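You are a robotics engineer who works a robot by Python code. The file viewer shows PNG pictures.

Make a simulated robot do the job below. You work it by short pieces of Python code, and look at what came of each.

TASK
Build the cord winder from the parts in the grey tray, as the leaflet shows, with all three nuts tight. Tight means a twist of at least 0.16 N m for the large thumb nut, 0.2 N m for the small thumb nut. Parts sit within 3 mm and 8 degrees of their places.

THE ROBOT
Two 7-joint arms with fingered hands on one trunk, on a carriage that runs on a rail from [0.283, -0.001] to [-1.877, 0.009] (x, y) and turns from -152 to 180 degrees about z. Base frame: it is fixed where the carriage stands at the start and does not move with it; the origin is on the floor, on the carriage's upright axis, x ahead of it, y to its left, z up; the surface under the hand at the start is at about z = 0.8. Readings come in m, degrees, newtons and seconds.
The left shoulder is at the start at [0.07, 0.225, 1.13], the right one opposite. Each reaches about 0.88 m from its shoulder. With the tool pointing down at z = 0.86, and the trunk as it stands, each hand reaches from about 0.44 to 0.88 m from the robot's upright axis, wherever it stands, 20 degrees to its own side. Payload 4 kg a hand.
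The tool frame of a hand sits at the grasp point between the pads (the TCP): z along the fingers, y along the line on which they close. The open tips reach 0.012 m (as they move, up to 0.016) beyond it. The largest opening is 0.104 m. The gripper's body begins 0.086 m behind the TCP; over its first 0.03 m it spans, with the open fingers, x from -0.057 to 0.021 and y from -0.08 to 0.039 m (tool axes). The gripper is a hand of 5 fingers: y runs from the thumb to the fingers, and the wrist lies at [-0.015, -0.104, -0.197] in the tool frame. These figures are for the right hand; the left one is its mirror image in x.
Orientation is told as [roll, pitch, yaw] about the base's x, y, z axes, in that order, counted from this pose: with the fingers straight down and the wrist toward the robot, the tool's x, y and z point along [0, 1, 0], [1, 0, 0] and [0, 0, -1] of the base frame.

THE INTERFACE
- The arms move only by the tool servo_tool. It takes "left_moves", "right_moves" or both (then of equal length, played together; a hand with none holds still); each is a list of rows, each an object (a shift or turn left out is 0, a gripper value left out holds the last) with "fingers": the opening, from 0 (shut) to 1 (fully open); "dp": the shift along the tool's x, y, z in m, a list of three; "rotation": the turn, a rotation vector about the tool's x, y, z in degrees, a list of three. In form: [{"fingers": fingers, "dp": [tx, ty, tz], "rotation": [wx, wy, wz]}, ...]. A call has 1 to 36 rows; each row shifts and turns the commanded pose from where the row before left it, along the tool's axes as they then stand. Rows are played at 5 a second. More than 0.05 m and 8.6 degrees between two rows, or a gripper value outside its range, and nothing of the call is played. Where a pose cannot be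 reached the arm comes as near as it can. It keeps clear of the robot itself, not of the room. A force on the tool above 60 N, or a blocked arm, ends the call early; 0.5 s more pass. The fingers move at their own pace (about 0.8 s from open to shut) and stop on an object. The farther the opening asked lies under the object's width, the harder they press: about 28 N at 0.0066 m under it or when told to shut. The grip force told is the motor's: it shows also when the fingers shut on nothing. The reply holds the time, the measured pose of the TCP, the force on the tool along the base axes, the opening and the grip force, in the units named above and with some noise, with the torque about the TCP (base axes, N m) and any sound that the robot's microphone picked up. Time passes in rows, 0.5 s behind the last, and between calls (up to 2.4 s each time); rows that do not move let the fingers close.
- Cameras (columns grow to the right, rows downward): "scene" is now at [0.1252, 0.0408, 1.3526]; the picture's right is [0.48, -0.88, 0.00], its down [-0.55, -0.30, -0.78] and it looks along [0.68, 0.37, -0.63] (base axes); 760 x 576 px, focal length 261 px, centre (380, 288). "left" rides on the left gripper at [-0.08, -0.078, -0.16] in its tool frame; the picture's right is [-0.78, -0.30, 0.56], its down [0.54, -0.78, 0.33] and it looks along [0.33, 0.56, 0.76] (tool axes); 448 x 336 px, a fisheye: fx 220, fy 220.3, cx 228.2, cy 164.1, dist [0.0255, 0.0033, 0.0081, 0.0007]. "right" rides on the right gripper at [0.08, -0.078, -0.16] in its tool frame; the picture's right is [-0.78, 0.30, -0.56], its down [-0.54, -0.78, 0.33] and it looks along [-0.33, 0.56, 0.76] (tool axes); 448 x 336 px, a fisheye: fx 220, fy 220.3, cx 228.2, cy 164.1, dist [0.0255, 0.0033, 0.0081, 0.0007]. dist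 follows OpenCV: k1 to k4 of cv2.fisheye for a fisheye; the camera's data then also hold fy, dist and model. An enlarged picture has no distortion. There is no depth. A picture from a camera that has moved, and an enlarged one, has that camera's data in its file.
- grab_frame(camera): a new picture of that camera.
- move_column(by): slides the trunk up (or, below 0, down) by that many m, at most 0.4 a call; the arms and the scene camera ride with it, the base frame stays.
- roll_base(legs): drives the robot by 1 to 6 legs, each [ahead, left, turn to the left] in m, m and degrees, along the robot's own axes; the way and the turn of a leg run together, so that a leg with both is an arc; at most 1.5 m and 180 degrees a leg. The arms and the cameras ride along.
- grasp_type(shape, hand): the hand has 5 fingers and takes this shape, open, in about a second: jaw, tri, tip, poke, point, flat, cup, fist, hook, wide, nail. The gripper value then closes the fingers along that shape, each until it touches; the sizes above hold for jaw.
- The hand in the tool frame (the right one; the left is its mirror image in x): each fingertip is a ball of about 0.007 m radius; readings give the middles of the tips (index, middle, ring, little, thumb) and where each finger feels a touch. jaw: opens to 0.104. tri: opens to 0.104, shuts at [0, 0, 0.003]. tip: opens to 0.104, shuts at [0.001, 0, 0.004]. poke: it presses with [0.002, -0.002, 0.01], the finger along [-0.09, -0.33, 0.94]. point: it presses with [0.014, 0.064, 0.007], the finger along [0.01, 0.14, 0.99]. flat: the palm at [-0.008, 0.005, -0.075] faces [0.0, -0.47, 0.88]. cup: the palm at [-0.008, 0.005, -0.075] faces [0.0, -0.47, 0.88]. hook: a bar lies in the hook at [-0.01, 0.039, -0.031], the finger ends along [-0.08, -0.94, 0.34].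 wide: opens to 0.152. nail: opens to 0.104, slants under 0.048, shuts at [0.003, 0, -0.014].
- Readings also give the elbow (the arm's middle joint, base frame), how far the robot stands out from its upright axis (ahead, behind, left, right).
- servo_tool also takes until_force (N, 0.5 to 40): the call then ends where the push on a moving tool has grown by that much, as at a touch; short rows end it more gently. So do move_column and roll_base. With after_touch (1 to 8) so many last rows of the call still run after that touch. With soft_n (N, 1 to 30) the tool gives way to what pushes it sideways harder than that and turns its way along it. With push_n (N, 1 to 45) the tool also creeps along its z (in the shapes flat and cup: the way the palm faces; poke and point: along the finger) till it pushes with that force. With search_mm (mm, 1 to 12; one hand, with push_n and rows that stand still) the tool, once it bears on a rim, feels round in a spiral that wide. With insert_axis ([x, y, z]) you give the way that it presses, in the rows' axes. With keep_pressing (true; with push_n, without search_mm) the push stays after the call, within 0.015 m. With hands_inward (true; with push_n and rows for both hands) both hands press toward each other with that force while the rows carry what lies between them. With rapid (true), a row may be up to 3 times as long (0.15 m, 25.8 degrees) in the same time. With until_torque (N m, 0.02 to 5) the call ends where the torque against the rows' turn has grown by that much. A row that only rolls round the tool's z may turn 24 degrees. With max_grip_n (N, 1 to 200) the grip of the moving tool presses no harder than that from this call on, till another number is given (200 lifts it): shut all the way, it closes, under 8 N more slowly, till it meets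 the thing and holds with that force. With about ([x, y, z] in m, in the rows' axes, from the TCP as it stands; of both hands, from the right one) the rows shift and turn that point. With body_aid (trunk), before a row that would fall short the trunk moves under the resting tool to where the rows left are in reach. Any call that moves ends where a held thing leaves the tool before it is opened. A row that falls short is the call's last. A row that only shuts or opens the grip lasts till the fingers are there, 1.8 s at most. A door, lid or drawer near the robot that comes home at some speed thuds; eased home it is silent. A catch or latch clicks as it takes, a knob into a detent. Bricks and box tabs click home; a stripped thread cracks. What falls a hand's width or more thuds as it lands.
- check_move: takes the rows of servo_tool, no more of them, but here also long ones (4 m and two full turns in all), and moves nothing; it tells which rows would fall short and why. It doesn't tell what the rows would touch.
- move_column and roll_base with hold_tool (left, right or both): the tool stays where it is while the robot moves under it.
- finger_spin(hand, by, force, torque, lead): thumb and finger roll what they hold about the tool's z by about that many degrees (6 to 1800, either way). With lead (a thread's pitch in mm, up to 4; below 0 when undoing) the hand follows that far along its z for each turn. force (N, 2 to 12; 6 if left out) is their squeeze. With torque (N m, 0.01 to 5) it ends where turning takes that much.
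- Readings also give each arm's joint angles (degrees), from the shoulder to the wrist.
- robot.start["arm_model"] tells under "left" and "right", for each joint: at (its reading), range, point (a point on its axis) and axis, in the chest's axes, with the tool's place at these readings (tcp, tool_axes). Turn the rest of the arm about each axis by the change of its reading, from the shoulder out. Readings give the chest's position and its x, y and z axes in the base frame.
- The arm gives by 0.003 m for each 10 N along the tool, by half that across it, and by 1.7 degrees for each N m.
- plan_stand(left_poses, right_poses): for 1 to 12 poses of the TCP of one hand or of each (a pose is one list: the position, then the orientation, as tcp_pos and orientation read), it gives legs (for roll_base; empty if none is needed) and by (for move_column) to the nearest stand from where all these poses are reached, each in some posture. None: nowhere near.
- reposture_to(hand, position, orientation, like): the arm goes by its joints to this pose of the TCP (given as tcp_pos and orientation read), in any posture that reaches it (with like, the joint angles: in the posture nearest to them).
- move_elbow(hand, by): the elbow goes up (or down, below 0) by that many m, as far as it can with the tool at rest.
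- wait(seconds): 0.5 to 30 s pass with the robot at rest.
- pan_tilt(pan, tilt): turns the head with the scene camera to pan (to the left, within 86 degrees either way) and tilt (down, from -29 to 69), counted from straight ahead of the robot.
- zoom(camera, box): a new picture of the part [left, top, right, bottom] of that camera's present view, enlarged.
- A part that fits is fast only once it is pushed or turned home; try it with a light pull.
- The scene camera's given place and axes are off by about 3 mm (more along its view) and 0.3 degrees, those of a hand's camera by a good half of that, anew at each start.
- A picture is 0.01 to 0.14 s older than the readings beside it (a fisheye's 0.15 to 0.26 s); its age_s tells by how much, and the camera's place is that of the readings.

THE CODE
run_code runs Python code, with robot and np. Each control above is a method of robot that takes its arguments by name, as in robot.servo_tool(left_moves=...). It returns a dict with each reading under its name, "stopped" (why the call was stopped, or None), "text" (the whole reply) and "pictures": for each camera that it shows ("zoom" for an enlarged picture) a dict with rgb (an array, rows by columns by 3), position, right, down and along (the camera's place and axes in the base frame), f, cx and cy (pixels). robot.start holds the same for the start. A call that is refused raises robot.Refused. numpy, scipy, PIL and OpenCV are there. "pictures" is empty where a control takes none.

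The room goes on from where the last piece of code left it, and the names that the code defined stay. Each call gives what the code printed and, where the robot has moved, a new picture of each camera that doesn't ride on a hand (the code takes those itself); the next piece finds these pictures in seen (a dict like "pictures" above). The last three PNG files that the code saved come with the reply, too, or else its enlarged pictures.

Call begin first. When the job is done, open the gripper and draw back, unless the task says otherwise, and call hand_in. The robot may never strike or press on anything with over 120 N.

Request:
begin()

```text
The code runs in /workdir/runs/start0.
time_s: 0.0
left_tcp_pos: [0.4117, 0.4122, 1.1586]
left_orientation: [0.0, 0.1, 0.0]
left_ft_force: [0.2, 0.3, -0.3]
left_ft_torque: [0.01, -0.06, -0.01]
left_finger_gap: 0.1033
left_finger_force: 0.0
left_shape: jaw
left_fingertips: [[-0.0059, 0.0576, 0.0031], [0.011, 0.0587, 0.0039], [0.0268, 0.0592, -0.0005], [0.0433, 0.0569, -0.0178], [-0.0004, -0.0595, 0.0019]]
left_joint angles: [9.9, 95.6, 30.5, 115.7, 95.9, -90.7, 28.5]
left_elbow: [0.0818, 0.5637, 1.176]
right_tcp_pos: [0.6244, 0.0173, 1.1445]
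right_orientation: [0.0, 0.0, 0.0]
right_ft_force: [-0.3, -0.3, 1.7]
right_ft_torque: [0.02, -0.02, 0.01]
right_finger_gap: 0.1038
right_finger_force: 0.0
right_shape: jaw
right_fingertips: [[0.0062, 0.0575, 0.0036], [-0.0108, 0.0579, 0.004], [-0.0275, 0.06, 0.0], [-0.043, 0.0568, -0.0185], [-0.0003, -0.0587, 0.0018]]
right_joint angles: [107.2, 11.0, -77.8, 75.4, -110.9, 92.7, -118.1]
right_elbow: [0.3888, -0.2695, 1.2325]
trunk travel left (down, up): [-0.625, 0.315]
robot x, y, heading: [-0.0026, -0.0012, -0.1]
stands out: [0.7, 2.097, 0.631, 0.342]
chest position: [-0.0001, 0.0008, 1.1292]
chest axes: [[1.0, 0.0, 0.0], [0.0, 1.0, 0.0], [0.0, 0.0, 1.0]]
head pan, tilt: [28.5, 39.1]
at 0 s; pictures: scene
```

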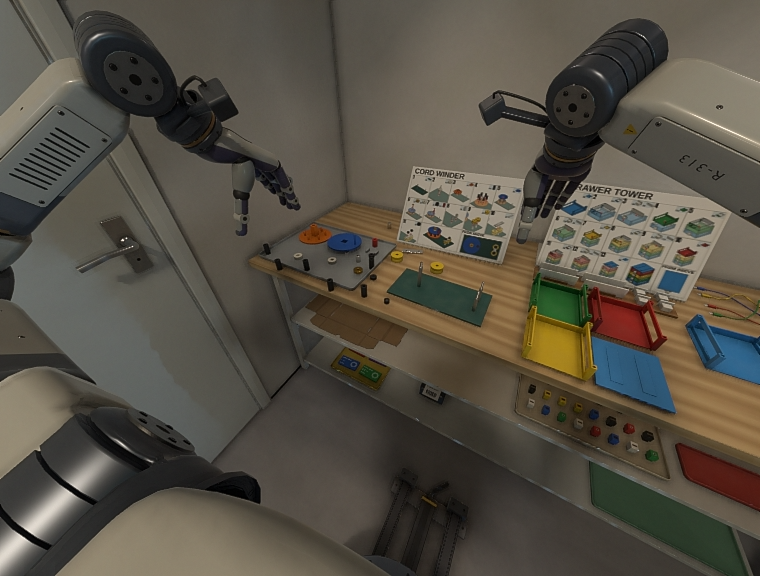

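```python
from PIL import Image
import cv2
def save(p,name):
    Image.fromarray(np.asarray(p['rgb']).astype(np.uint8)).save(name)
def zz(cam,box,name):
    r=robot.zoom(camera=cam,box=box)
    p=r['pictures']['zoom']
    save(p,name)
    return p
z1=zz('scene',[395,160,530,270],'z1.png')
z2=zz('scene',[250,210,410,320],'z2.png')
z3=zz('scene',[370,235,510,335],'z3.png')
print({k:v for k,v in z1.items() if k!='rgb'}, z1['rgb'].shape)
print(robot.start.keys())
print(robot.start['arm_model'])
```

```text
{'position': array([0.1252, 0.0408, 1.3526]), 'right': array([ 0.4773, -0.8787,  0.    ]), 'down': array([-0.5543, -0.3011, -0.7759]), 'along': array([ 0.6818,  0.3704, -0.6309]), 'f': 1366.7, 'cx': -52.0, 'cy': 670.3, 'age_s': 0.037} (576, 760, 3)
dict_keys(['stopped', 'text', 'time_s', 'left_tcp_pos', 'left_orientation', 'left_ft_force', 'left_ft_torque', 'left_finger_gap', 'left_finger_force', 'left_shape', 'left_fingertips', 'left_joint angles', 'left_elbow', 'right_tcp_pos', 'right_orientation', 'right_ft_force', 'right_ft_torque', 'right_finger_gap', 'right_finger_force', 'right_shape', 'right_fingertips', 'right_joint angles', 'right_elbow', 'trunk travel left (down, up)', 'robot x, y, heading', 'stands out', 'chest position', 'chest axes', 'head pan, tilt', 'pictures', 'arm_model'])
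{'left': {'at': [9.9, 95.63, 30.46, 115.72, 95.91, -90.74, 28.46], 'range': [[-66.0, 170.0], [-23.0, 147.0], [-147.0, 147.0], [2.0, 144.0], [-164.0, 164.0], [-115.0, 115.0], [-172.0, 172.0]], 'point': [[0.07, 0.155, 0.0], [0.07, 0.225, 0.0], [0.0683, 0.3265, 0.0099], [0.0795, 0.5624, 0.0458], [0.1569, 0.531, 0.1083], [0.3079, 0.4273, 0.2257], [0.341, 0.4273, 0.1818]], 'axis': [[0.0, -1.0, 0.0], [0.9851, 0.0, 0.172], [0.0169, -0.9952, -0.0966], [0.6469, 0.0845, -0.7578], [-0.6941, 0.4767, -0.5394], [-0.3806, -0.879, -0.2871], [-0.6019, -0.0001, 0.7986]], 'slides': [False, False, False, False, False, False, False], 'tcp': [0.4124, 0.4124, 0.0285], 'tool_axes': [[0.0001, 1.0, 0.0003], [1.0, -0.0001, 0.0001], [0.0001, 0.0003, -1.0]]}, 'right': {'at': [107.17, 10.95, -77.77, 75.43, -110.9, 92.73, -118.14], 'range': [[-66.0, 170.0], [-23.0, 147.0], [-147.0, 147.0], [2.0, 144.0], [-164.0, 164.0], [-115.0, 115.0], [-172.0, 172.0]], 'point': [[0.07, -0.155, 0.0], [0.07, -0.225, 0.0], [0.1657, -0.2444, 0.0296], [0.3912, -0.2704, 0.1037], [0.4443, -0.1887, 0.1409], [0.5199, 0.003, 0.211], [0.553, 0.003, 0.167]], 'axis': [[0.0, -1.0, 0.0], [0.2952, 0.0, -0.9554], [0.938, -0.19, 0.2898], [-0.3269, -0.208, 0.9219], [0.3472, 0.8808, 0.3218], [-0.7046, 0.4715, -0.5304], [0.6017, 0.0006, -0.7988]], 'slides': [False, False, False, False, False, False, False], 'tcp': [0.6243, 0.0181, 0.0137], 'tool_axes': [[-0.0004, 1.0, 0.0004], [1.0, 0.0004, -0.0002], [-0.0002, 0.0004, -1.0]]}}
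at 0 s; pictures: z1.png, z2.png, z3.png
```

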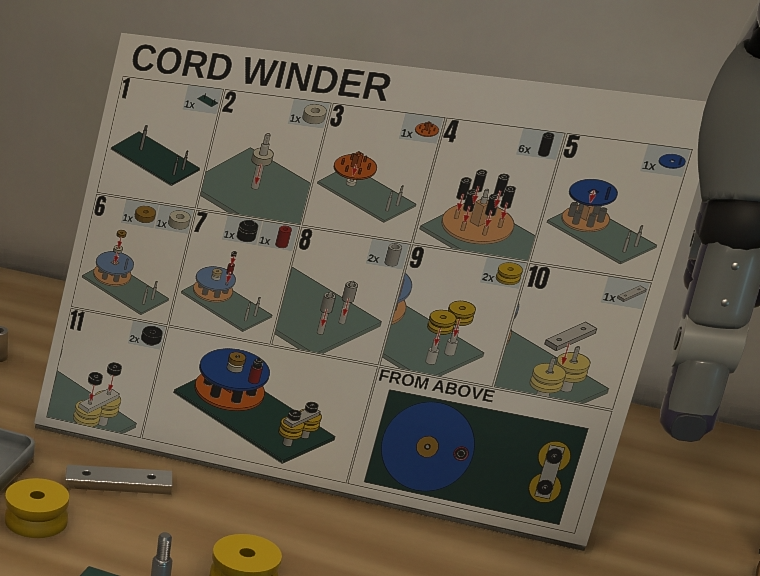

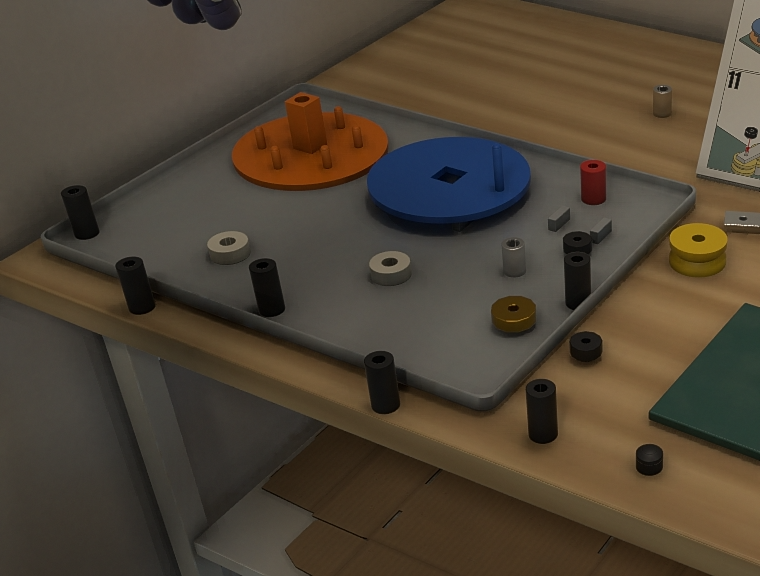

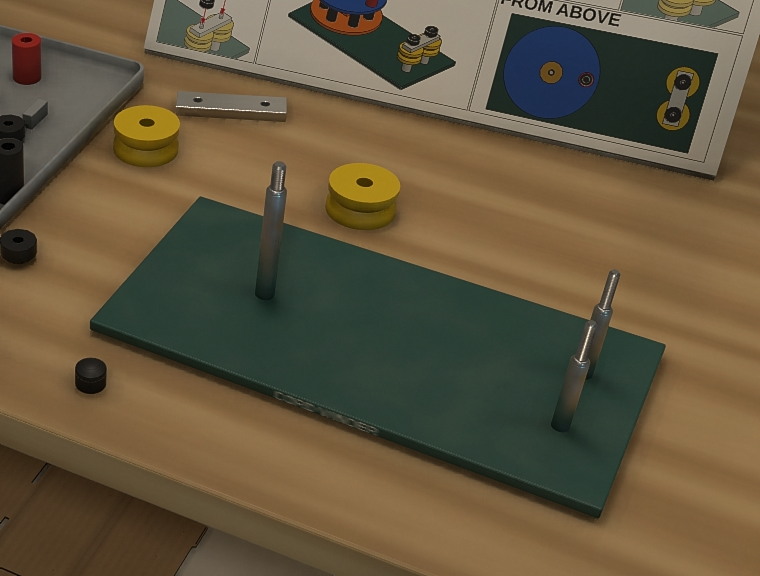

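```python
z1=zz('scene',[408,168,468,213],'z1.png')
z2=zz('scene',[462,175,525,225],'z2.png')
z3=zz('scene',[400,195,462,245],'z3.png')
```

```text
at 0 s; pictures: z1.png, z2.png, z3.png
```

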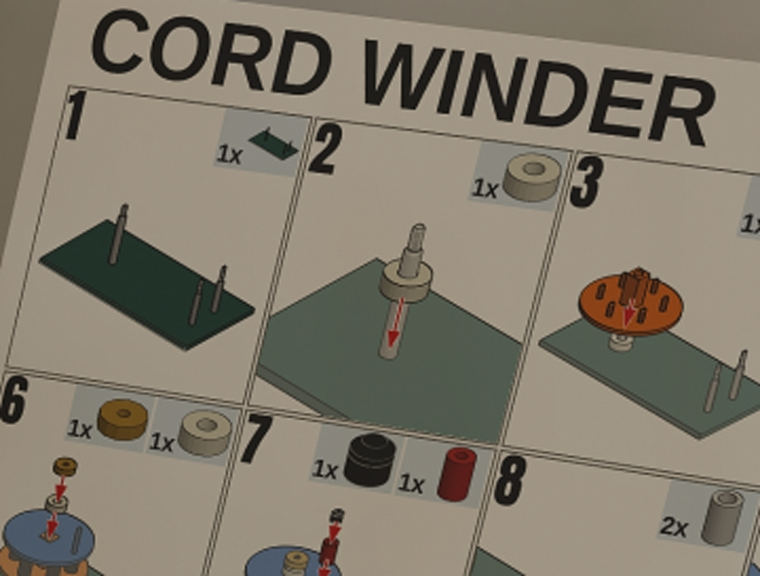

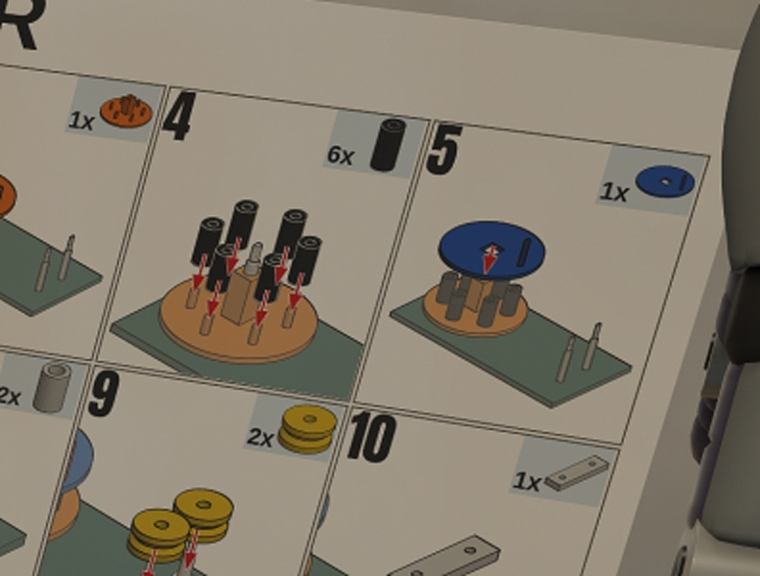

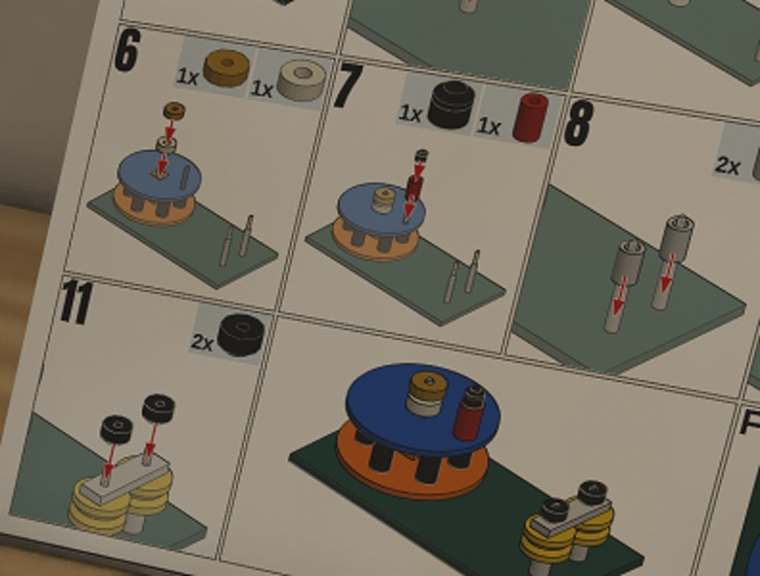

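```python
z1=zz('scene',[455,205,520,268],'z1.png')
def ray(p,u,v):
    R=np.array([p['right'],p['down'],p['along']],float)
    if p.get('model','') and 'fish' in str(p.get('model')):
        K=np.array([[p['f'],0,p['cx']],[0,p['fy'],p['cy']],[0,0,1]])
        x=cv2.fisheye.undistortPoints(np.array([[[u,v]]],float),K,np.array(p['dist'],float).reshape(4,1))[0,0]
        d=np.array([x[0],x[1],1.0])
    else:
        d=np.array([(u-p['cx'])/p['f'],(v-p['cy'])/p['f'],1.0])
    d=d@R
    return np.array(p['position'],float),d/np.linalg.norm(d)
def onz(p,u,v,z):
    o,d=ray(p,u,v)
    return o+d*(z-o[2])/d[2]
s=robot.start['pictures']['scene']
for n,(u,v) in dict(traycornerL=(253,257),tray_near=(352,291),tray_far_r=(396,247),tray_far_l=(314,225),baseA=(387,292),baseB=(481,327),baseC=(493,296),baseD=(407,269),axle=(419,287),spacer=(389,228),orange=(315,235),blue=(344,243),edge=(250,261),edge2=(760,470)).items():
    print(n,onz(s,u,v,0.8).round(3))
l=robot.grab_frame(camera='left')['pictures']['left']; save(l,'l.png')
r=robot.grab_frame(camera='right')['pictures']['right']; save(r,'r.png')
print({k:v for k,v in l.items() if k!='rgb'})
```

```text
traycornerL [0.654 0.896 0.8  ]
tray_near [0.664 0.439 0.8  ]
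tray_far_r [0.992 0.436 0.8  ]
tray_far_l [0.991 0.87  0.8  ]
baseA [0.715 0.335 0.8  ]
baseB [0.705 0.03  0.8  ]
baseC [0.861 0.025 0.8  ]
baseD [0.867 0.331 0.8  ]
axle [0.79  0.252 0.8  ]
spacer [1.133 0.541 0.8  ]
orange [0.914 0.8   0.8  ]
blue [0.916 0.645 0.8  ]
edge [0.628 0.883 0.8  ]
edge2 [ 0.592 -0.487  0.8  ]
{'position': array([0.3342, 0.3315, 1.3191]), 'right': array([-0.2948, -0.777 , -0.5561]), 'down': array([-0.7771,  0.5336, -0.3338]), 'along': array([ 0.5561,  0.3338, -0.7612]), 'f': 220.0, 'cx': 228.2, 'cy': 164.1, 'fy': 220.3, 'dist': array([0.0255, 0.0033, 0.0081, 0.0007]), 'model': 'fisheye', 'age_s': 0.181}
at 0 s; pictures: z1.png, l.png, r.png
```

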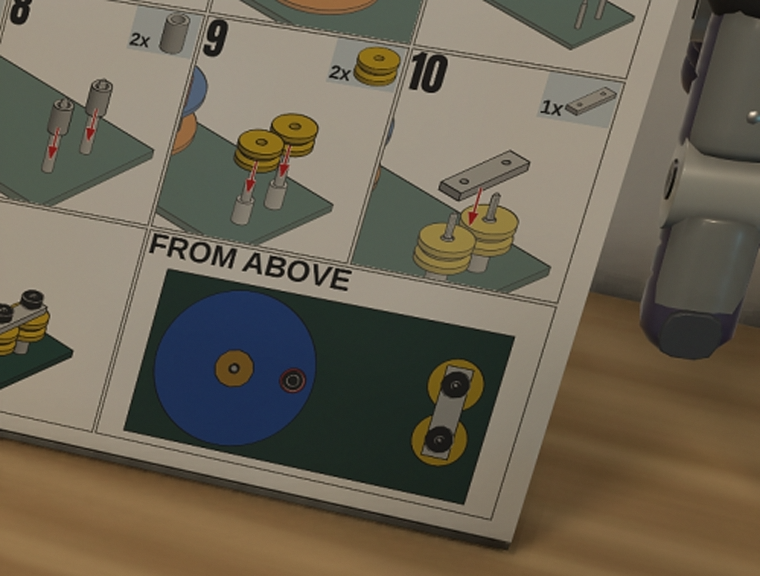

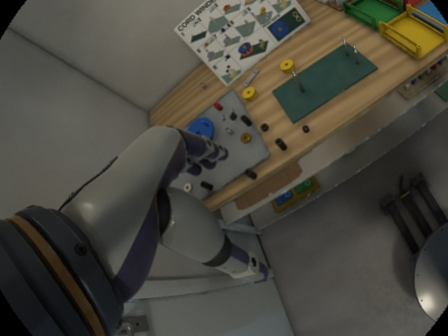

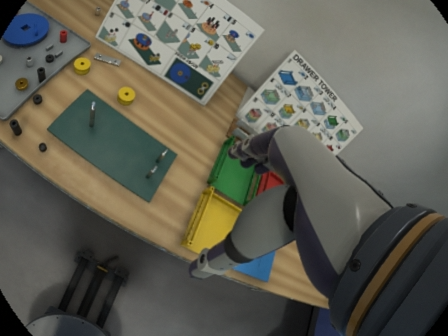

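```python
zr=zz('right',[0,60,200,210],'z1.png')
zl=zz('left',[160,20,400,200],'z2.png')
print({k:v for k,v in zr.items() if k!='rgb'})
print({k:v for k,v in zl.items() if k!='rgb'})
zs=zz('scene',[370,235,510,335],'z3.png')
```

```text
{'position': array([0.5457, 0.0981, 1.3032]), 'right': array([ 0.2975, -0.7764,  0.5556]), 'down': array([-0.7766, -0.5353, -0.3322]), 'along': array([ 0.5553, -0.3326, -0.7622]), 'f': 280.2, 'cx': 484.1, 'cy': 289.5, 'age_s': 0.205}
{'position': array([0.3342, 0.3315, 1.3191]), 'right': array([-0.2948, -0.777 , -0.5561]), 'down': array([-0.7771,  0.5336, -0.3338]), 'along': array([ 0.5561,  0.3338, -0.7612]), 'f': 294.4, 'cx': 108.8, 'cy': 335.9, 'age_s': 0.181}
at 0 s; pictures: z1.png, z2.png, z3.png
```

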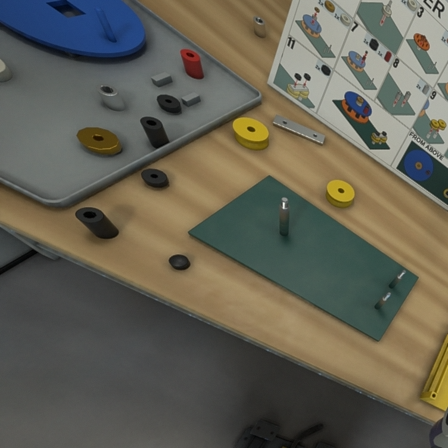

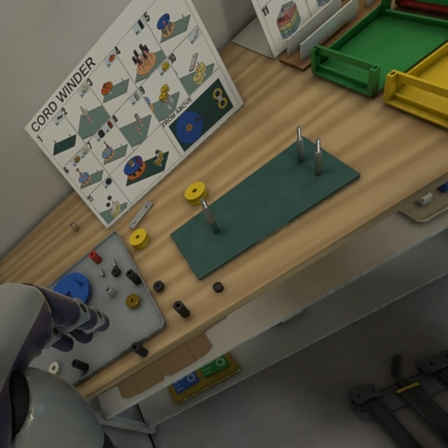

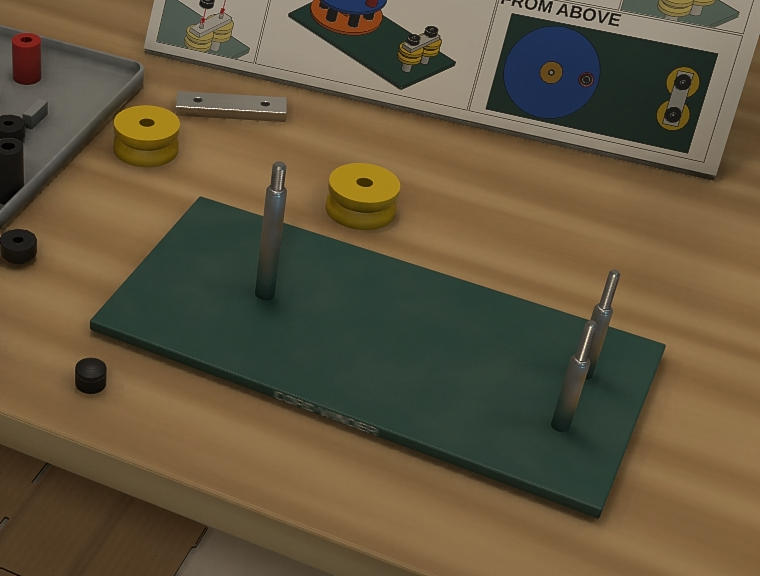

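```python
def tri(obs):
    A=np.zeros((3,3));b=np.zeros(3);rs=[]
    for p,u,v in obs:
        o,d=ray(p,u,v);M=np.eye(3)-np.outer(d,d);A+=M;b+=M@o;rs.append((o,M))
    X=np.linalg.solve(A,b)
    return X,[round(float(np.linalg.norm(M@(X-o)))*1000,1) for o,M in rs]
for n,(a,b,c) in dict(A=((91,322),(189,232),(200,275)),B=((600,511),(380,338),(359,174)),C=((665,345),(418,277),(321,141)),D=((200,197),(269,176),(170,236)),axtop=((279,163),(285,199),(204,202)),yel=((364,182),(341,191),(195,189))).items():
    X,e=tri([(zs,*a),(zr,*b),(zl,*c)]);print(n,X.round(4),e)
```

```text
A [0.6953 0.3231 0.8216] [2.7, 1.8, 1.8]
B [0.692  0.0321 0.8127] [1.8, 2.1, 3.7]
C [0.8084 0.0273 0.831 ] [7.7, 15.0, 22.1]
D [0.8434 0.3235 0.814 ] [5.5, 2.4, 5.7]
axtop [0.7666 0.2467 0.9094] [5.4, 2.6, 6.8]
yel [0.8879 0.2274 0.8335] [2.9, 1.8, 2.8]
at 0 s; pictures: none, as the robot has not moved
```

```python
from scipy.spatial.transform import Rotation as Rot
R0=np.array([[0,1,0],[1,0,0],[0,0,-1.0]])
def o2R(o): return Rot.from_euler('xyz',o,degrees=True).as_matrix()@R0
def R2o(R): return Rot.from_matrix(R@R0.T).as_euler('xyz',degrees=True)
for n,(u,v) in dict(floorwall=(301,368),floorwall2=(270,402),floorwall3=(195,475)).items(): print(n,onz(s,u,v,0).round(3))
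for n,(u,v,z) in dict(orange=(315,235,.815),blue=(344,242,.82),tube1=(267,253,.807),tube2=(279,270,.805),spacer=(389,228,.805),bar=(413,253,.81)).items(): 
    P=onz(s,u,v,z);print(n,P.round(3))
    for yaw in (0,30,60):
        r=robot.plan_stand(left_poses=[[*P[:2],0.83,0,0,yaw]])
        print('  ',yaw,r['text'][:300].replace('\n',' | '))
```

```text
floorwall [0.697 0.888 0.   ]
floorwall2 [0.458 0.89  0.   ]
floorwall3 [0.064 0.927 0.   ]
orange [0.892 0.779 0.815]
   0 legs: None | by: None
   30 legs: None | by: None
   60 legs: None | by: None
blue [0.894 0.628 0.82 ]
   0 legs: [[0.2837, -0.0013, 0.0], [0.0, 0.0, -15.0]] | by: -0.1
   30 legs: [[0.2837, -0.0013, 0.0], [0.0, 0.0, -15.0]] | by: -0.1
   60 legs: [[0.2837, -0.0013, 0.0], [0.0, 0.0, -15.0]] | by: -0.1
tube1 [0.694 0.86  0.807]
   0 legs: None | by: None
   30 legs: None | by: None
   60 legs: [[0.2837, -0.0013, 0.0]] | by: -0.1
tube2 [0.633 0.734 0.805]
   0 legs: [[0.2837, -0.0013, 0.0]] | by: -0.1
   30 legs: [[0.2295, -0.0011, 0.0]] | by: -0.1
   60 legs: [[0.2295, -0.0011, 0.0]] | by: 0.0
spacer [1.124 0.536 0.805]
   0 legs: None | by: None
   30 legs: None | by: None
   60 legs: None | by: None
bar [0.966 0.349 0.81 ]
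   0 legs: [[0.2837, -0.0013, 0.0]] | by: -0.1
   30 legs: [[0.2837, -0.0013, 0.0]] | by: 0.0
   60 legs: [[0.2837, -0.0013, 0.0], [0.0, 0.0, -15.0]] | by: 0.0
at 0 s; pictures: scene
```

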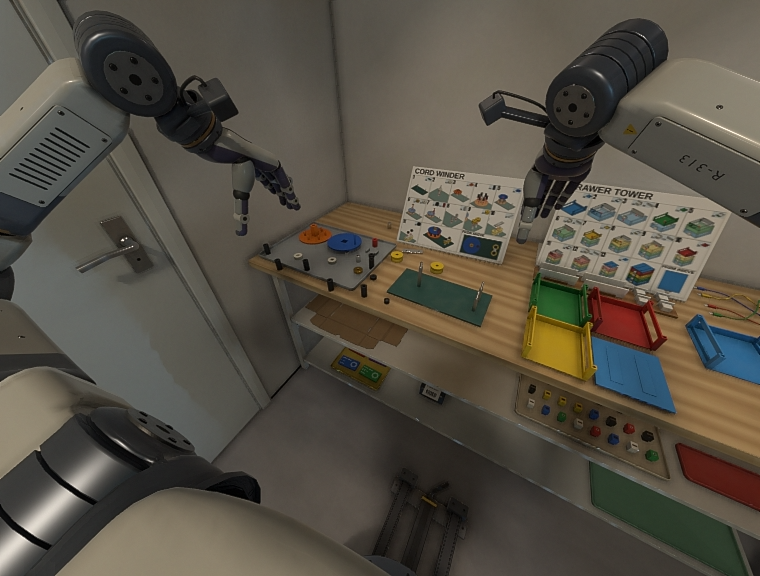

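```python
S={'r':robot.start}
def upd(r):
    if 'left_tcp_pos' in r: S['r']=r
    return r
def pose(h,r=None):
    r=r or S['r']
    return np.array(r[h+'_tcp_pos'],float),o2R(r[h+'_orientation'])
def mkrows(p0,Ra,p1,Rb,step=0.04,astep=7.5,n=None,fingers=None):
    dv=Rot.from_matrix(Ra.T@Rb).as_rotvec()
    if n is None: n=int(max(1,np.ceil(np.linalg.norm(p1-p0)/step),np.ceil(np.degrees(np.linalg.norm(dv))/astep)))
    rows=[];R=Ra.copy()
    for i in range(n):
        row={'dp':[float(x) for x in R.T@((p1-p0)/n)],'rotation':[float(x) for x in np.degrees(dv/n)]}
        if fingers is not None: row['fingers']=fingers
        rows.append(row);R=R@Rot.from_rotvec(dv/n).as_matrix()
    return rows
def st(h,r=None):
    r=r or S['r']
    return f"{h} t={r['time_s']} p={r[h+'_tcp_pos']} o={r[h+'_orientation']} F={r[h+'_ft_force']} T={r[h+'_ft_torque']} gap={r[h+'_finger_gap']} ff={r[h+'_finger_force']} stop={r['stopped']}"
def servo(h,rows,**k):
    return upd(robot.servo_tool(**{h+'_moves':rows},**k))
def goto(h,p,o=None,step=0.04,astep=7.5,fingers=None,quiet=False,**k):
    p0,Ra=pose(h);Rb=Ra if o is None else (o2R(o) if np.ndim(o)==1 else o)
    rows=mkrows(p0,Ra,np.array(p,float),Rb,step,astep,fingers=fingers)
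    for i in range(0,len(rows),36):
        r=servo(h,rows[i:i+36],**k)
        if r['stopped']: break
    if not quiet: print(st(h))
    return r
def chk(h,p,o):
    p0,Ra=pose(h)
    rows=mkrows(p0,Ra,np.array(p,float),o2R(o),0.05,8.5)[:36]
    return robot.check_move(**{h+'_moves':rows})
r=goto('right',[0.52,-0.12,1.15],[0,0,0])
print(r['text'])
r=upd(robot.roll_base(legs=[[0.2837,0,0]]))
print(r['text'])
```

```text
right t=1.6 p=[0.5174, -0.1196, 1.147] o=[0.1, -0.1, 0.0] F=[0.3, 0.2, 0.0] T=[-0.04, 0.0, -0.01] gap=0.1035 ff=0.0 stop=None
time_s: 1.6
left_tcp_pos: [0.4116, 0.4121, 1.1588]
left_orientation: [0.0, 0.1, 0.0]
left_ft_force: [0.2, -0.2, 0.0]
left_ft_torque: [0.01, 0.02, -0.01]
left_finger_gap: 0.1033
left_finger_force: 0.1
left_shape: jaw
left_fingertips: [[-0.0059, 0.0576, 0.0031], [0.011, 0.0587, 0.0039], [0.0268, 0.0592, -0.0005], [0.0433, 0.0569, -0.0178], [-0.0004, -0.0595, 0.0019]]
left_joint angles: [9.9, 95.6, 30.5, 115.7, 95.9, -90.7, 28.5]
left_elbow: [0.0769, 0.5614, 1.1771]
right_tcp_pos: [0.5174, -0.1196, 1.147]
right_orientation: [0.1, -0.1, 0.0]
right_ft_force: [0.3, 0.2, 0.0]
right_ft_torque: [-0.04, 0.0, -0.01]
right_finger_gap: 0.1035
right_finger_force: 0.0
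right_shape: jaw
right_fingertips: [[0.0062, 0.0575, 0.0036], [-0.0108, 0.0579, 0.004], [-0.0275, 0.06, 0.0], [-0.043, 0.0568, -0.0185], [-0.0003, -0.0587, 0.0018]]
right_joint angles: [107.5, 38.1, -71.9, 109.4, -102.8, 100.1, -112.2]
right_elbow: [0.3339, -0.4184, 1.2186]
right joints allow a turn about the tool's z of: [130.0, -50.0]
trunk travel left (down, up): [-0.625, 0.315]
robot x, y, heading: [-0.0026, -0.0012, -0.1]
stands out: [0.593, 2.097, 0.631, 0.491]
chest position: [-0.0002, 0.0007, 1.1292]
chest axes: [[1.0, 0.0001, 0.0001], [-0.0001, 1.0, 0.0001], [-0.0001, -0.0001, 1.0]]
head pan, tilt: [28.5, 39.1]
time_s: 3.9
left_tcp_pos: [0.6958, 0.4106, 1.1582]
left_orientation: [0.0, 0.1, 0.0]
left_ft_force: [0.4, 0.1, 0.4]
left_ft_torque: [-0.01, 0.01, 0.02]
left_finger_gap: 0.1033
left_finger_force: 0.0
left_shape: jaw
left_fingertips: [[-0.0059, 0.0576, 0.0031], [0.011, 0.0587, 0.0039], [0.0268, 0.0592, -0.0005], [0.0433, 0.0569, -0.0178], [-0.0004, -0.0595, 0.0019]]
left_joint angles: [9.9, 95.6, 30.5, 115.7, 95.9, -90.7, 28.5]
left_elbow: [0.3624, 0.5626, 1.1753]
right_tcp_pos: [0.8006, -0.1224, 1.1472]
right_orientation: [0.0, 0.1, 0.0]
right_ft_force: [1.0, 0.0, -0.4]
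right_ft_torque: [0.0, -0.01, -0.01]
right_finger_gap: 0.1035
right_finger_force: 0.1
right_shape: jaw
right_fingertips: [[0.0062, 0.0575, 0.0036], [-0.0108, 0.0579, 0.004], [-0.0275, 0.06, 0.0], [-0.043, 0.0568, -0.0185], [-0.0003, -0.0587, 0.0018]]
right_joint angles: [107.5, 37.9, -72.0, 109.2, -102.7, 100.2, -112.3]
right_elbow: [0.6141, -0.4215, 1.2208]
trunk travel left (down, up): [-0.625, 0.315]
robot x, y, heading: [0.2847, -0.0026, -0.0]
stands out: [0.595, 2.379, 0.631, 0.491]
chest position: [0.2837, -0.0027, 1.1296]
chest axes: [[1.0, -0.0002, -0.001], [0.0002, 1.0, 0.0003], [0.001, -0.0003, 1.0]]
head pan, tilt: [28.5, 39.1]
at 4 s; pictures: scene
```

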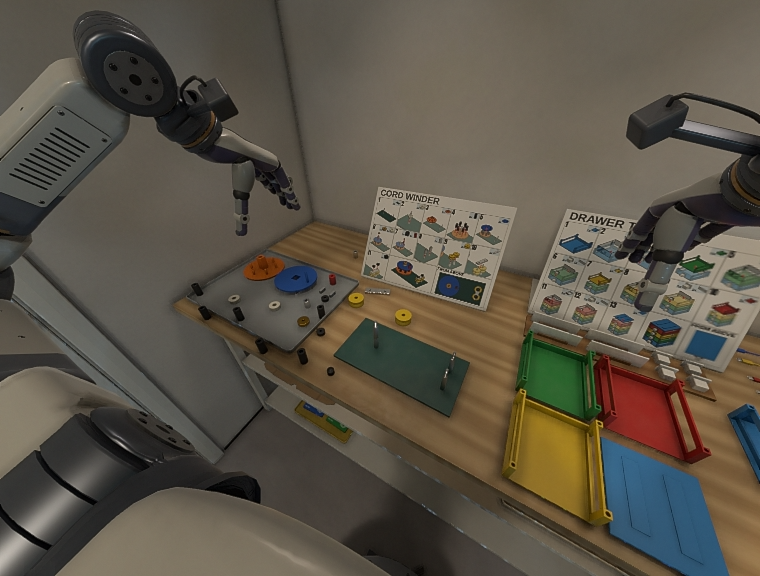

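```python
s2=seen['scene']
a1=zz('scene',[170,235,330,355],'z1.png')
a2=zz('scene',[280,235,440,385],'z2.png')
a3=zz('scene',[325,300,485,420],'z3.png')
for a in (a1,a2,a3): print({k:v for k,v in a.items() if k!='rgb'})
```

```text
{'position': array([0.4083, 0.0387, 1.3525]), 'right': array([ 4.771e-01, -8.788e-01, -7.000e-04]), 'down': array([-0.5552, -0.3008, -0.7755]), 'along': array([ 0.6813,  0.3704, -0.6314]), 'f': 1239.8, 'cx': 997.5, 'cy': 254.8, 'age_s': 0.028}
{'position': array([0.4083, 0.0387, 1.3525]), 'right': array([ 4.771e-01, -8.788e-01, -7.000e-04]), 'down': array([-0.5552, -0.3008, -0.7755]), 'along': array([ 0.6813,  0.3704, -0.6314]), 'f': 1002.3, 'cx': 456.8, 'cy': 203.5, 'age_s': 0.028}
{'position': array([0.4083, 0.0387, 1.3525]), 'right': array([ 4.771e-01, -8.788e-01, -7.000e-04]), 'down': array([-0.5552, -0.3008, -0.7755]), 'along': array([ 0.6813,  0.3704, -0.6314]), 'f': 1239.8, 'cx': 261.2, 'cy': -54.0, 'age_s': 0.028}
at 4 s; pictures: z1.png, z2.png, z3.png
```

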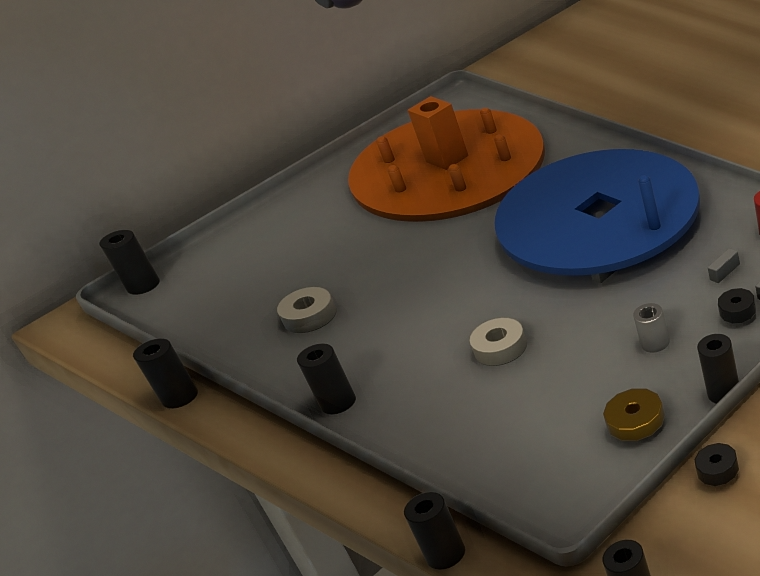

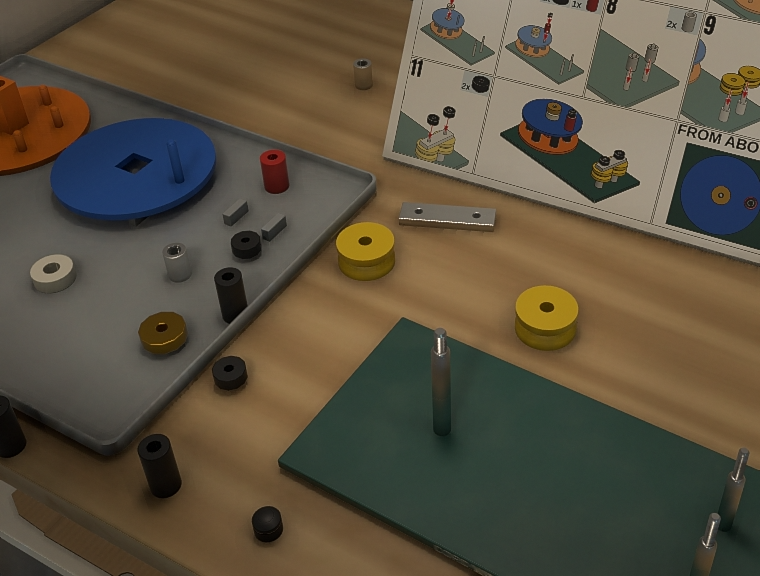

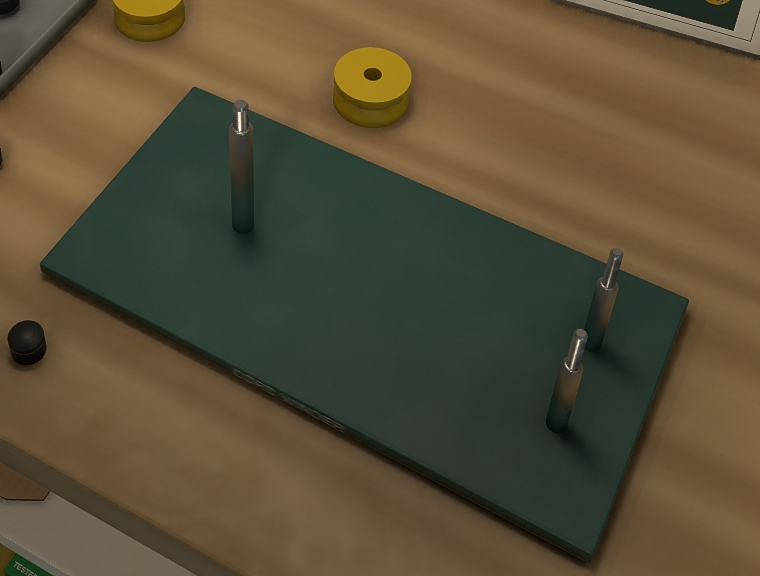

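```python
b2=dict(position=s['position'],right=s['right'],down=s['down'],along=s['along'],f=1239.75,cx=617.5,cy=397.25)
pts=dict(
 orange=[(b2,302,99),(a1,429,106)],
 bluepin=[(b2,498,147),(a1,645,179)],
 tubeA=[(b2,74,190),(a1,117,239)],
 tubeB=[(b2,129,263),(a1,153,349)],
 tubeC=[(b2,263,264),(a1,316,354)],
 tubeD=[(b2,379,358),(a1,425,503)],
 tubeE=[(b2,541,387),(a2,154,445)],
 tubeF=[(b2,577,257),(a2,228,275)],
 white1=[(b2,227,241),(a1,304,303)],
 white2=[(b2,389,261),(a1,496,334)],
 brass=[(b2,513,308),(a2,161,327)],
 red=[(b2,593,165),(a2,273,157)],
 sp1=[(b2,513,243),(a2,174,250)],
 sp2=[(b2,662,88),(a2,362,63)],
 nut1=[(b2,577,239),(a2,245,240)],
 nut2=[(b2,586,341),(a2,229,367)],
 cap=[(b2,649,452),(a2,266,516)],
 yel1=[(b2,698,238),(a2,365,241)],
 yel2=[(zs,364,182),(a2,547,307)],
 barL=[(zs,198,100),(a2,418,211)],
 barR=[(zs,265,104),(a2,476,215)],
 axle=[(zs,279,164),(a3,240,103)],
 post1=[(zs,615,272),(a3,617,251)],
 post2=[(zs,591,323),(a3,581,333)],
 A=[(zs,91,322),(a3,41,263)],B=[(zs,600,511),(a3,591,556)],C=[(zs,665,345),(a3,689,299)],D=[(zs,200,197),(a3,195,87)],
 )
P0={}
for n,o in pts.items():
    X,e=tri(o);P0[n]=X;print(n,X.round(4),e, 'dist',np.hypot(X[0]-.2847,X[1]).round(3))
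```

```text
orange [0.89   0.7755 0.8628] [0.0, 0.0] dist 0.984
bluepin [0.8885 0.5676 0.8686] [0.3, 0.3] dist 0.829
tubeA [0.6915 0.848  0.8499] [0.7, 0.7] dist 0.941
tubeB [0.6402 0.7373 0.8437] [0.4, 0.4] dist 0.819
tubeC [0.68   0.6404 0.8502] [0.4, 0.4] dist 0.753
tubeD [0.6342 0.5008 0.8448] [0.2, 0.2] dist 0.611
tubeE [0.6579 0.3872 0.8463] [0.1, 0.1] dist 0.538
tubeF [0.7969 0.4397 0.8519] [0.3, 0.3] dist 0.675
white1 [0.7244 0.7232 0.821 ] [0.5, 0.5] dist 0.846
white2 [0.7613 0.5899 0.8222] [0.4, 0.4] dist 0.758
brass [0.7513 0.4692 0.8244] [0.2, 0.2] dist 0.662
red [0.9382 0.5057 0.8437] [0.5, 0.5] dist 0.826
sp1 [0.8109 0.5059 0.8369] [0.0, 0.0] dist 0.73
sp2 [1.1164 0.5306 0.8345] [0.4, 0.4] dist 0.987
nut1 [0.8568 0.4751 0.8246] [0.0, 0.0] dist 0.744
nut2 [0.7477 0.4051 0.8191] [0.3, 0.3] dist 0.615
cap [0.6641 0.3105 0.8173] [0.3, 0.3] dist 0.49
yel1 [0.8969 0.3871 0.8296] [0.2, 0.2] dist 0.724
yel2 [0.8983 0.2301 0.8298] [0.2, 0.2] dist 0.655
barL [0.962  0.3765 0.8167] [0.4, 0.4] dist 0.775
barR [0.9818 0.332  0.8156] [0.3, 0.3] dist 0.772
axle [0.7735 0.2491 0.9105] [0.1, 0.1] dist 0.549
post1 [0.7917 0.0633 0.8899] [0.2, 0.2] dist 0.511
post2 [0.7425 0.0651 0.8899] [0.0, 0.0] dist 0.462
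A [0.7035 0.3304 0.8137] [0.3, 0.3] dist 0.533
B [0.6921 0.0324 0.8151] [0.2, 0.2] dist 0.409
C [0.8412 0.027  0.816 ] [0.1, 0.1] dist 0.557
D [0.8509 0.325  0.8153] [0.2, 0.2] dist 0.653
at 4 s; pictures: none, as the robot has not moved
```

```python
from scipy.optimize import least_squares
AM=robot.start['arm_model']
def fk(h,q,allpts=False):
    m=AM[h];R=np.eye(3);t=np.zeros(3);pts=[]
    for i in range(7):
        a=np.array(m['axis'][i]);a=a/np.linalg.norm(a);p=np.array(m['point'][i])
        pts.append(R@p+t)
        Ri=Rot.from_rotvec(a*np.radians(q[i]-m['at'][i])).as_matrix()
        t=R@(p-Ri@p)+t;R=R@Ri
    P=R@np.array(m['tcp'])+t;T=R@np.array(m['tool_axes']).T
    return (P,T,pts) if allpts else (P,T)
def chest(r=None):
    r=r or S['r'];return np.array(r['chest position']),np.array(r['chest axes']).T
def ik(h,p,R,c,C,q0):
    lo,hi=np.array(AM[h]['range']).T
    def f(q):
        P,T=fk(h,q);return np.r_[(C@P+c-p)*1000,np.degrees(Rot.from_matrix((C@T).T@R).as_rotvec())*2,(q-q0)*0.002]
    s_=least_squares(f,np.clip(q0,lo+1,hi-1),bounds=(lo,hi))
    return s_.x,np.linalg.norm(s_.fun[:6])
c,C=chest()
for h in ('left','right'):
    P,T=fk(h,S['r'][h+'_joint angles']);print(C@P+c,R2o(C@T),S['r'][h+'_tcp_pos'])
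P,T,pts=fk('left',AM['left']['at'],True)
print([np.linalg.norm(pts[i]-pts[1]).round(3) for i in range(7)],np.linalg.norm(pts[5]-pts[3]))
w1=zz('scene',[150,200,330,340],'z1.png')
w2=zz('scene',[435,205,505,260],'z2.png')
w3=zz('scene',[385,250,500,315],'z3.png')
```

```text
[0.69640514 0.40958942 1.15807969] [-0.03981434 -0.02984045  0.0148368 ] [0.6958, 0.4106, 1.1582]
[ 0.80153958 -0.12174378  1.14656443] [0.02877369 0.09441515 0.0404814 ] [0.8006, -0.1224, 1.1472]
[np.float64(0.07), np.float64(0.0), np.float64(0.102), np.float64(0.341), np.float64(0.336), np.float64(0.385), np.float64(0.384)] 0.32059722394306533
at 4 s; pictures: z1.png, z2.png, z3.png
```

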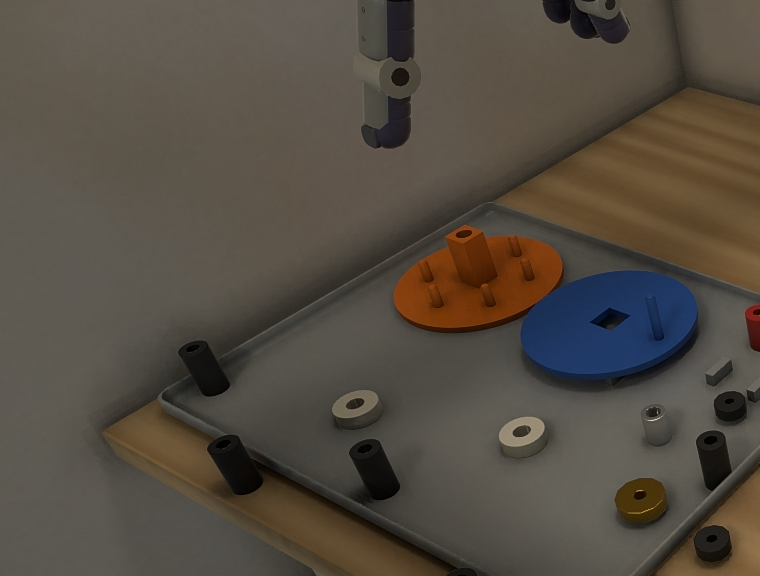

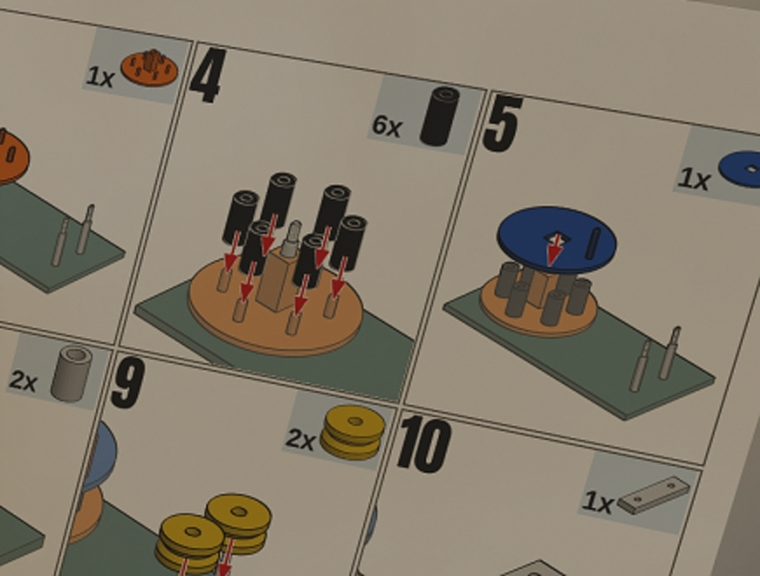

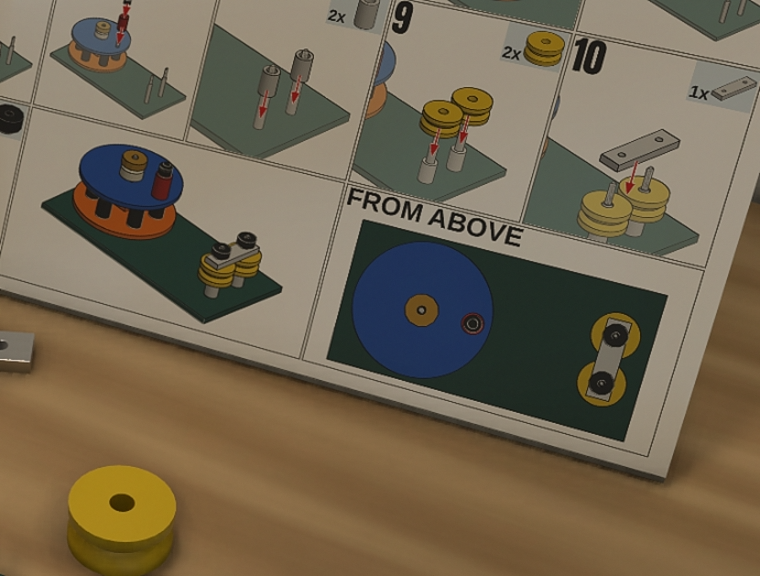

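```python
ZT=0.807
for n,(u,v) in dict(tabc=(103,434),tabc2=(688,88),trayfl=(490,203),traynl=(158,399)).items(): print(n,onz(w1,u,v,ZT if 'tab' in n else ZT+.01).round(3))
print('leafBL',onz(a2,385,160,ZT).round(3),'leafBR',onz(w3,666,480,ZT).round(3))
print('leaf TL',tri([(s,413,166),(s2,379,187)]),'TR',onz(s2,517,208,1.02))
print('tray', onz(a2,376,178,ZT+.01).round(3), onz(a2,110,447,ZT+.01).round(3))
print('floorwall',onz(s2,264,408,0).round(3),onz(s2,226,448,0).round(3))
lf=zz('scene',[355,180,525,315],'z1.png')
lf1=zz('scene',[370,195,450,255],'z2.png')
```

```text
tabc [0.62  0.876 0.807]
tabc2 [1.295 0.878 0.807]
trayfl [0.986 0.865 0.817]
traynl [0.659 0.864 0.817]
leafBL [1.021 0.446 0.807] leafBR [1.049 0.029 0.807]
leaf TL (array([1.17184127, 0.45808656, 1.0709333 ]), [1.6, 1.6]) TR [1.33805329 0.03980821 1.02      ]
tray [0.984 0.432 0.817] [0.657 0.432 0.817]
floorwall [0.701 0.891 0.   ] [ 0.481  0.9   -0.   ]
at 4 s; pictures: z1.png, z2.png
```

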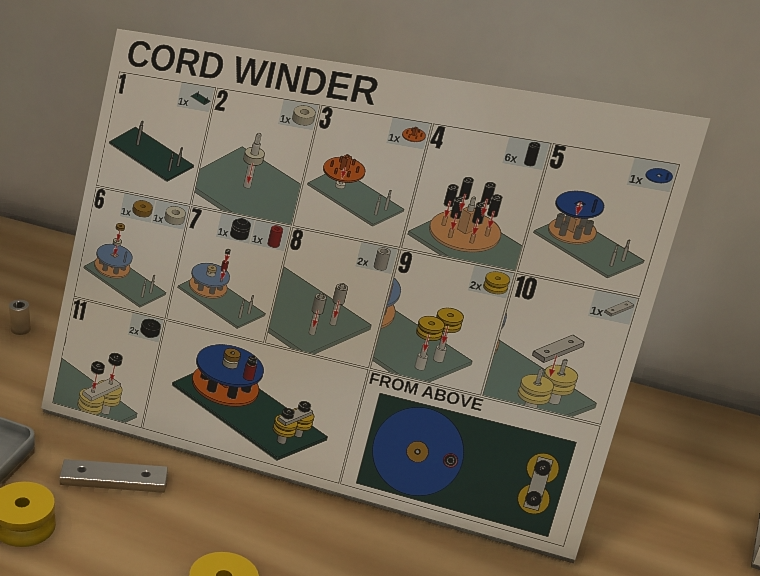

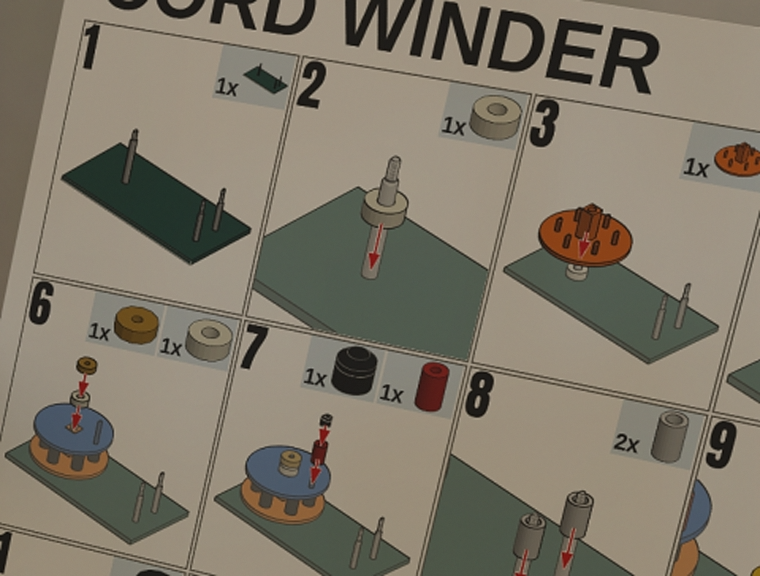

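```python
def grab(cam,name=None):
    p=robot.grab_frame(camera=cam)['pictures'][cam]
    if name: save(p,name)
    return p
def fing(h,f,n=1,**k):
    return servo(h,[{'fingers':float(f)}]*n,**k)
ims=[]
for sh in ('tri','tip','nail'):
    r=upd(robot.grasp_type(shape=sh,hand='left'))
    print(sh,r['left_finger_gap'],r['left_fingertips'])
    for f in (0.45,0.3,0.18):
        r=fing('left',f)
        print(' ',f,r['left_finger_gap'],r['left_fingertips'])
    p=grab('left');ims.append(p['rgb'])
    zz('scene',[130,60,330,260],f'z_{sh}.png')
Image.fromarray(np.hstack(ims)).save('l.png')
```

```text
tri 0.102 [[-0.0092, 0.0574, 0.0027], [0.0096, 0.0596, 0.0043], [0.0247, -0.0083, -0.0506], [0.0378, -0.0088, -0.0559], [-0.0004, -0.0595, 0.0019]]
  0.45 0.0467 [[-0.0091, 0.0305, 0.004], [0.0093, 0.0299, 0.0042], [0.0249, -0.0072, -0.055], [0.0358, -0.0081, -0.0616], [0.0009, -0.0311, 0.0032]]
  0.3 0.0311 [[-0.0082, 0.0218, 0.0033], [0.009, 0.0235, 0.0041], [0.0252, -0.0068, -0.0559], [0.0365, -0.0076, -0.0622], [0.0003, -0.0228, 0.0023]]
  0.18 0.0177 [[-0.0078, 0.0164, 0.0043], [0.0091, 0.0156, 0.0032], [0.0252, -0.0068, -0.0559], [0.0362, -0.0078, -0.0628], [-0.0002, -0.0159, 0.0027]]
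tip 0.0919 [[-0.0015, 0.0581, 0.0016], [0.0088, -0.0048, -0.0435], [0.0252, -0.0068, -0.0559], [0.0362, -0.0078, -0.0628], [0.0001, -0.0594, 0.0018]]
  0.45 0.046 [[0.0, 0.0293, 0.0045], [0.0082, -0.0037, -0.0474], [0.0254, -0.0071, -0.0552], [0.0362, -0.0078, -0.0628], [0.0004, -0.0311, 0.003]]
  0.3 0.029 [[0.0004, 0.0209, 0.0043], [0.0082, -0.0037, -0.0474], [0.025, -0.0071, -0.0558], [0.0362, -0.0078, -0.0628], [0.0001, -0.0209, 0.003]]
  0.18 0.0178 [[-0.0016, 0.0154, 0.0036], [0.0082, -0.0037, -0.0474], [0.025, -0.0071, -0.0558], [0.0362, -0.0078, -0.0628], [0.0006, -0.0164, 0.003]]
nail 0.0909 [[0.0009, 0.0584, 0.0019], [0.0082, -0.0037, -0.0474], [0.025, -0.0071, -0.0558], [0.0362, -0.0078, -0.0628], [0.0005, -0.0587, 0.0017]]
  0.45 0.0456 [[-0.002, 0.0289, -0.0139], [0.0082, -0.0037, -0.0474], [0.0247, -0.0069, -0.0553], [0.0362, -0.0078, -0.0628], [-0.0011, -0.0306, -0.0151]]
  0.3 0.0301 [[-0.0029, 0.0232, -0.0127], [0.0082, -0.0037, -0.0474], [0.0247, -0.0069, -0.0553], [0.0373, -0.0077, -0.0622], [-0.0012, -0.023, -0.015]]
  0.18 0.0179 [[-0.0035, 0.0163, -0.0126], [0.0085, -0.0036, -0.0476], [0.0247, -0.0069, -0.0553], [0.0359, -0.0071, -0.0622], [-0.0025, -0.0171, -0.0154]]
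at 19 s; pictures: scene, z_tip.png, z_nail.png, l.png
```

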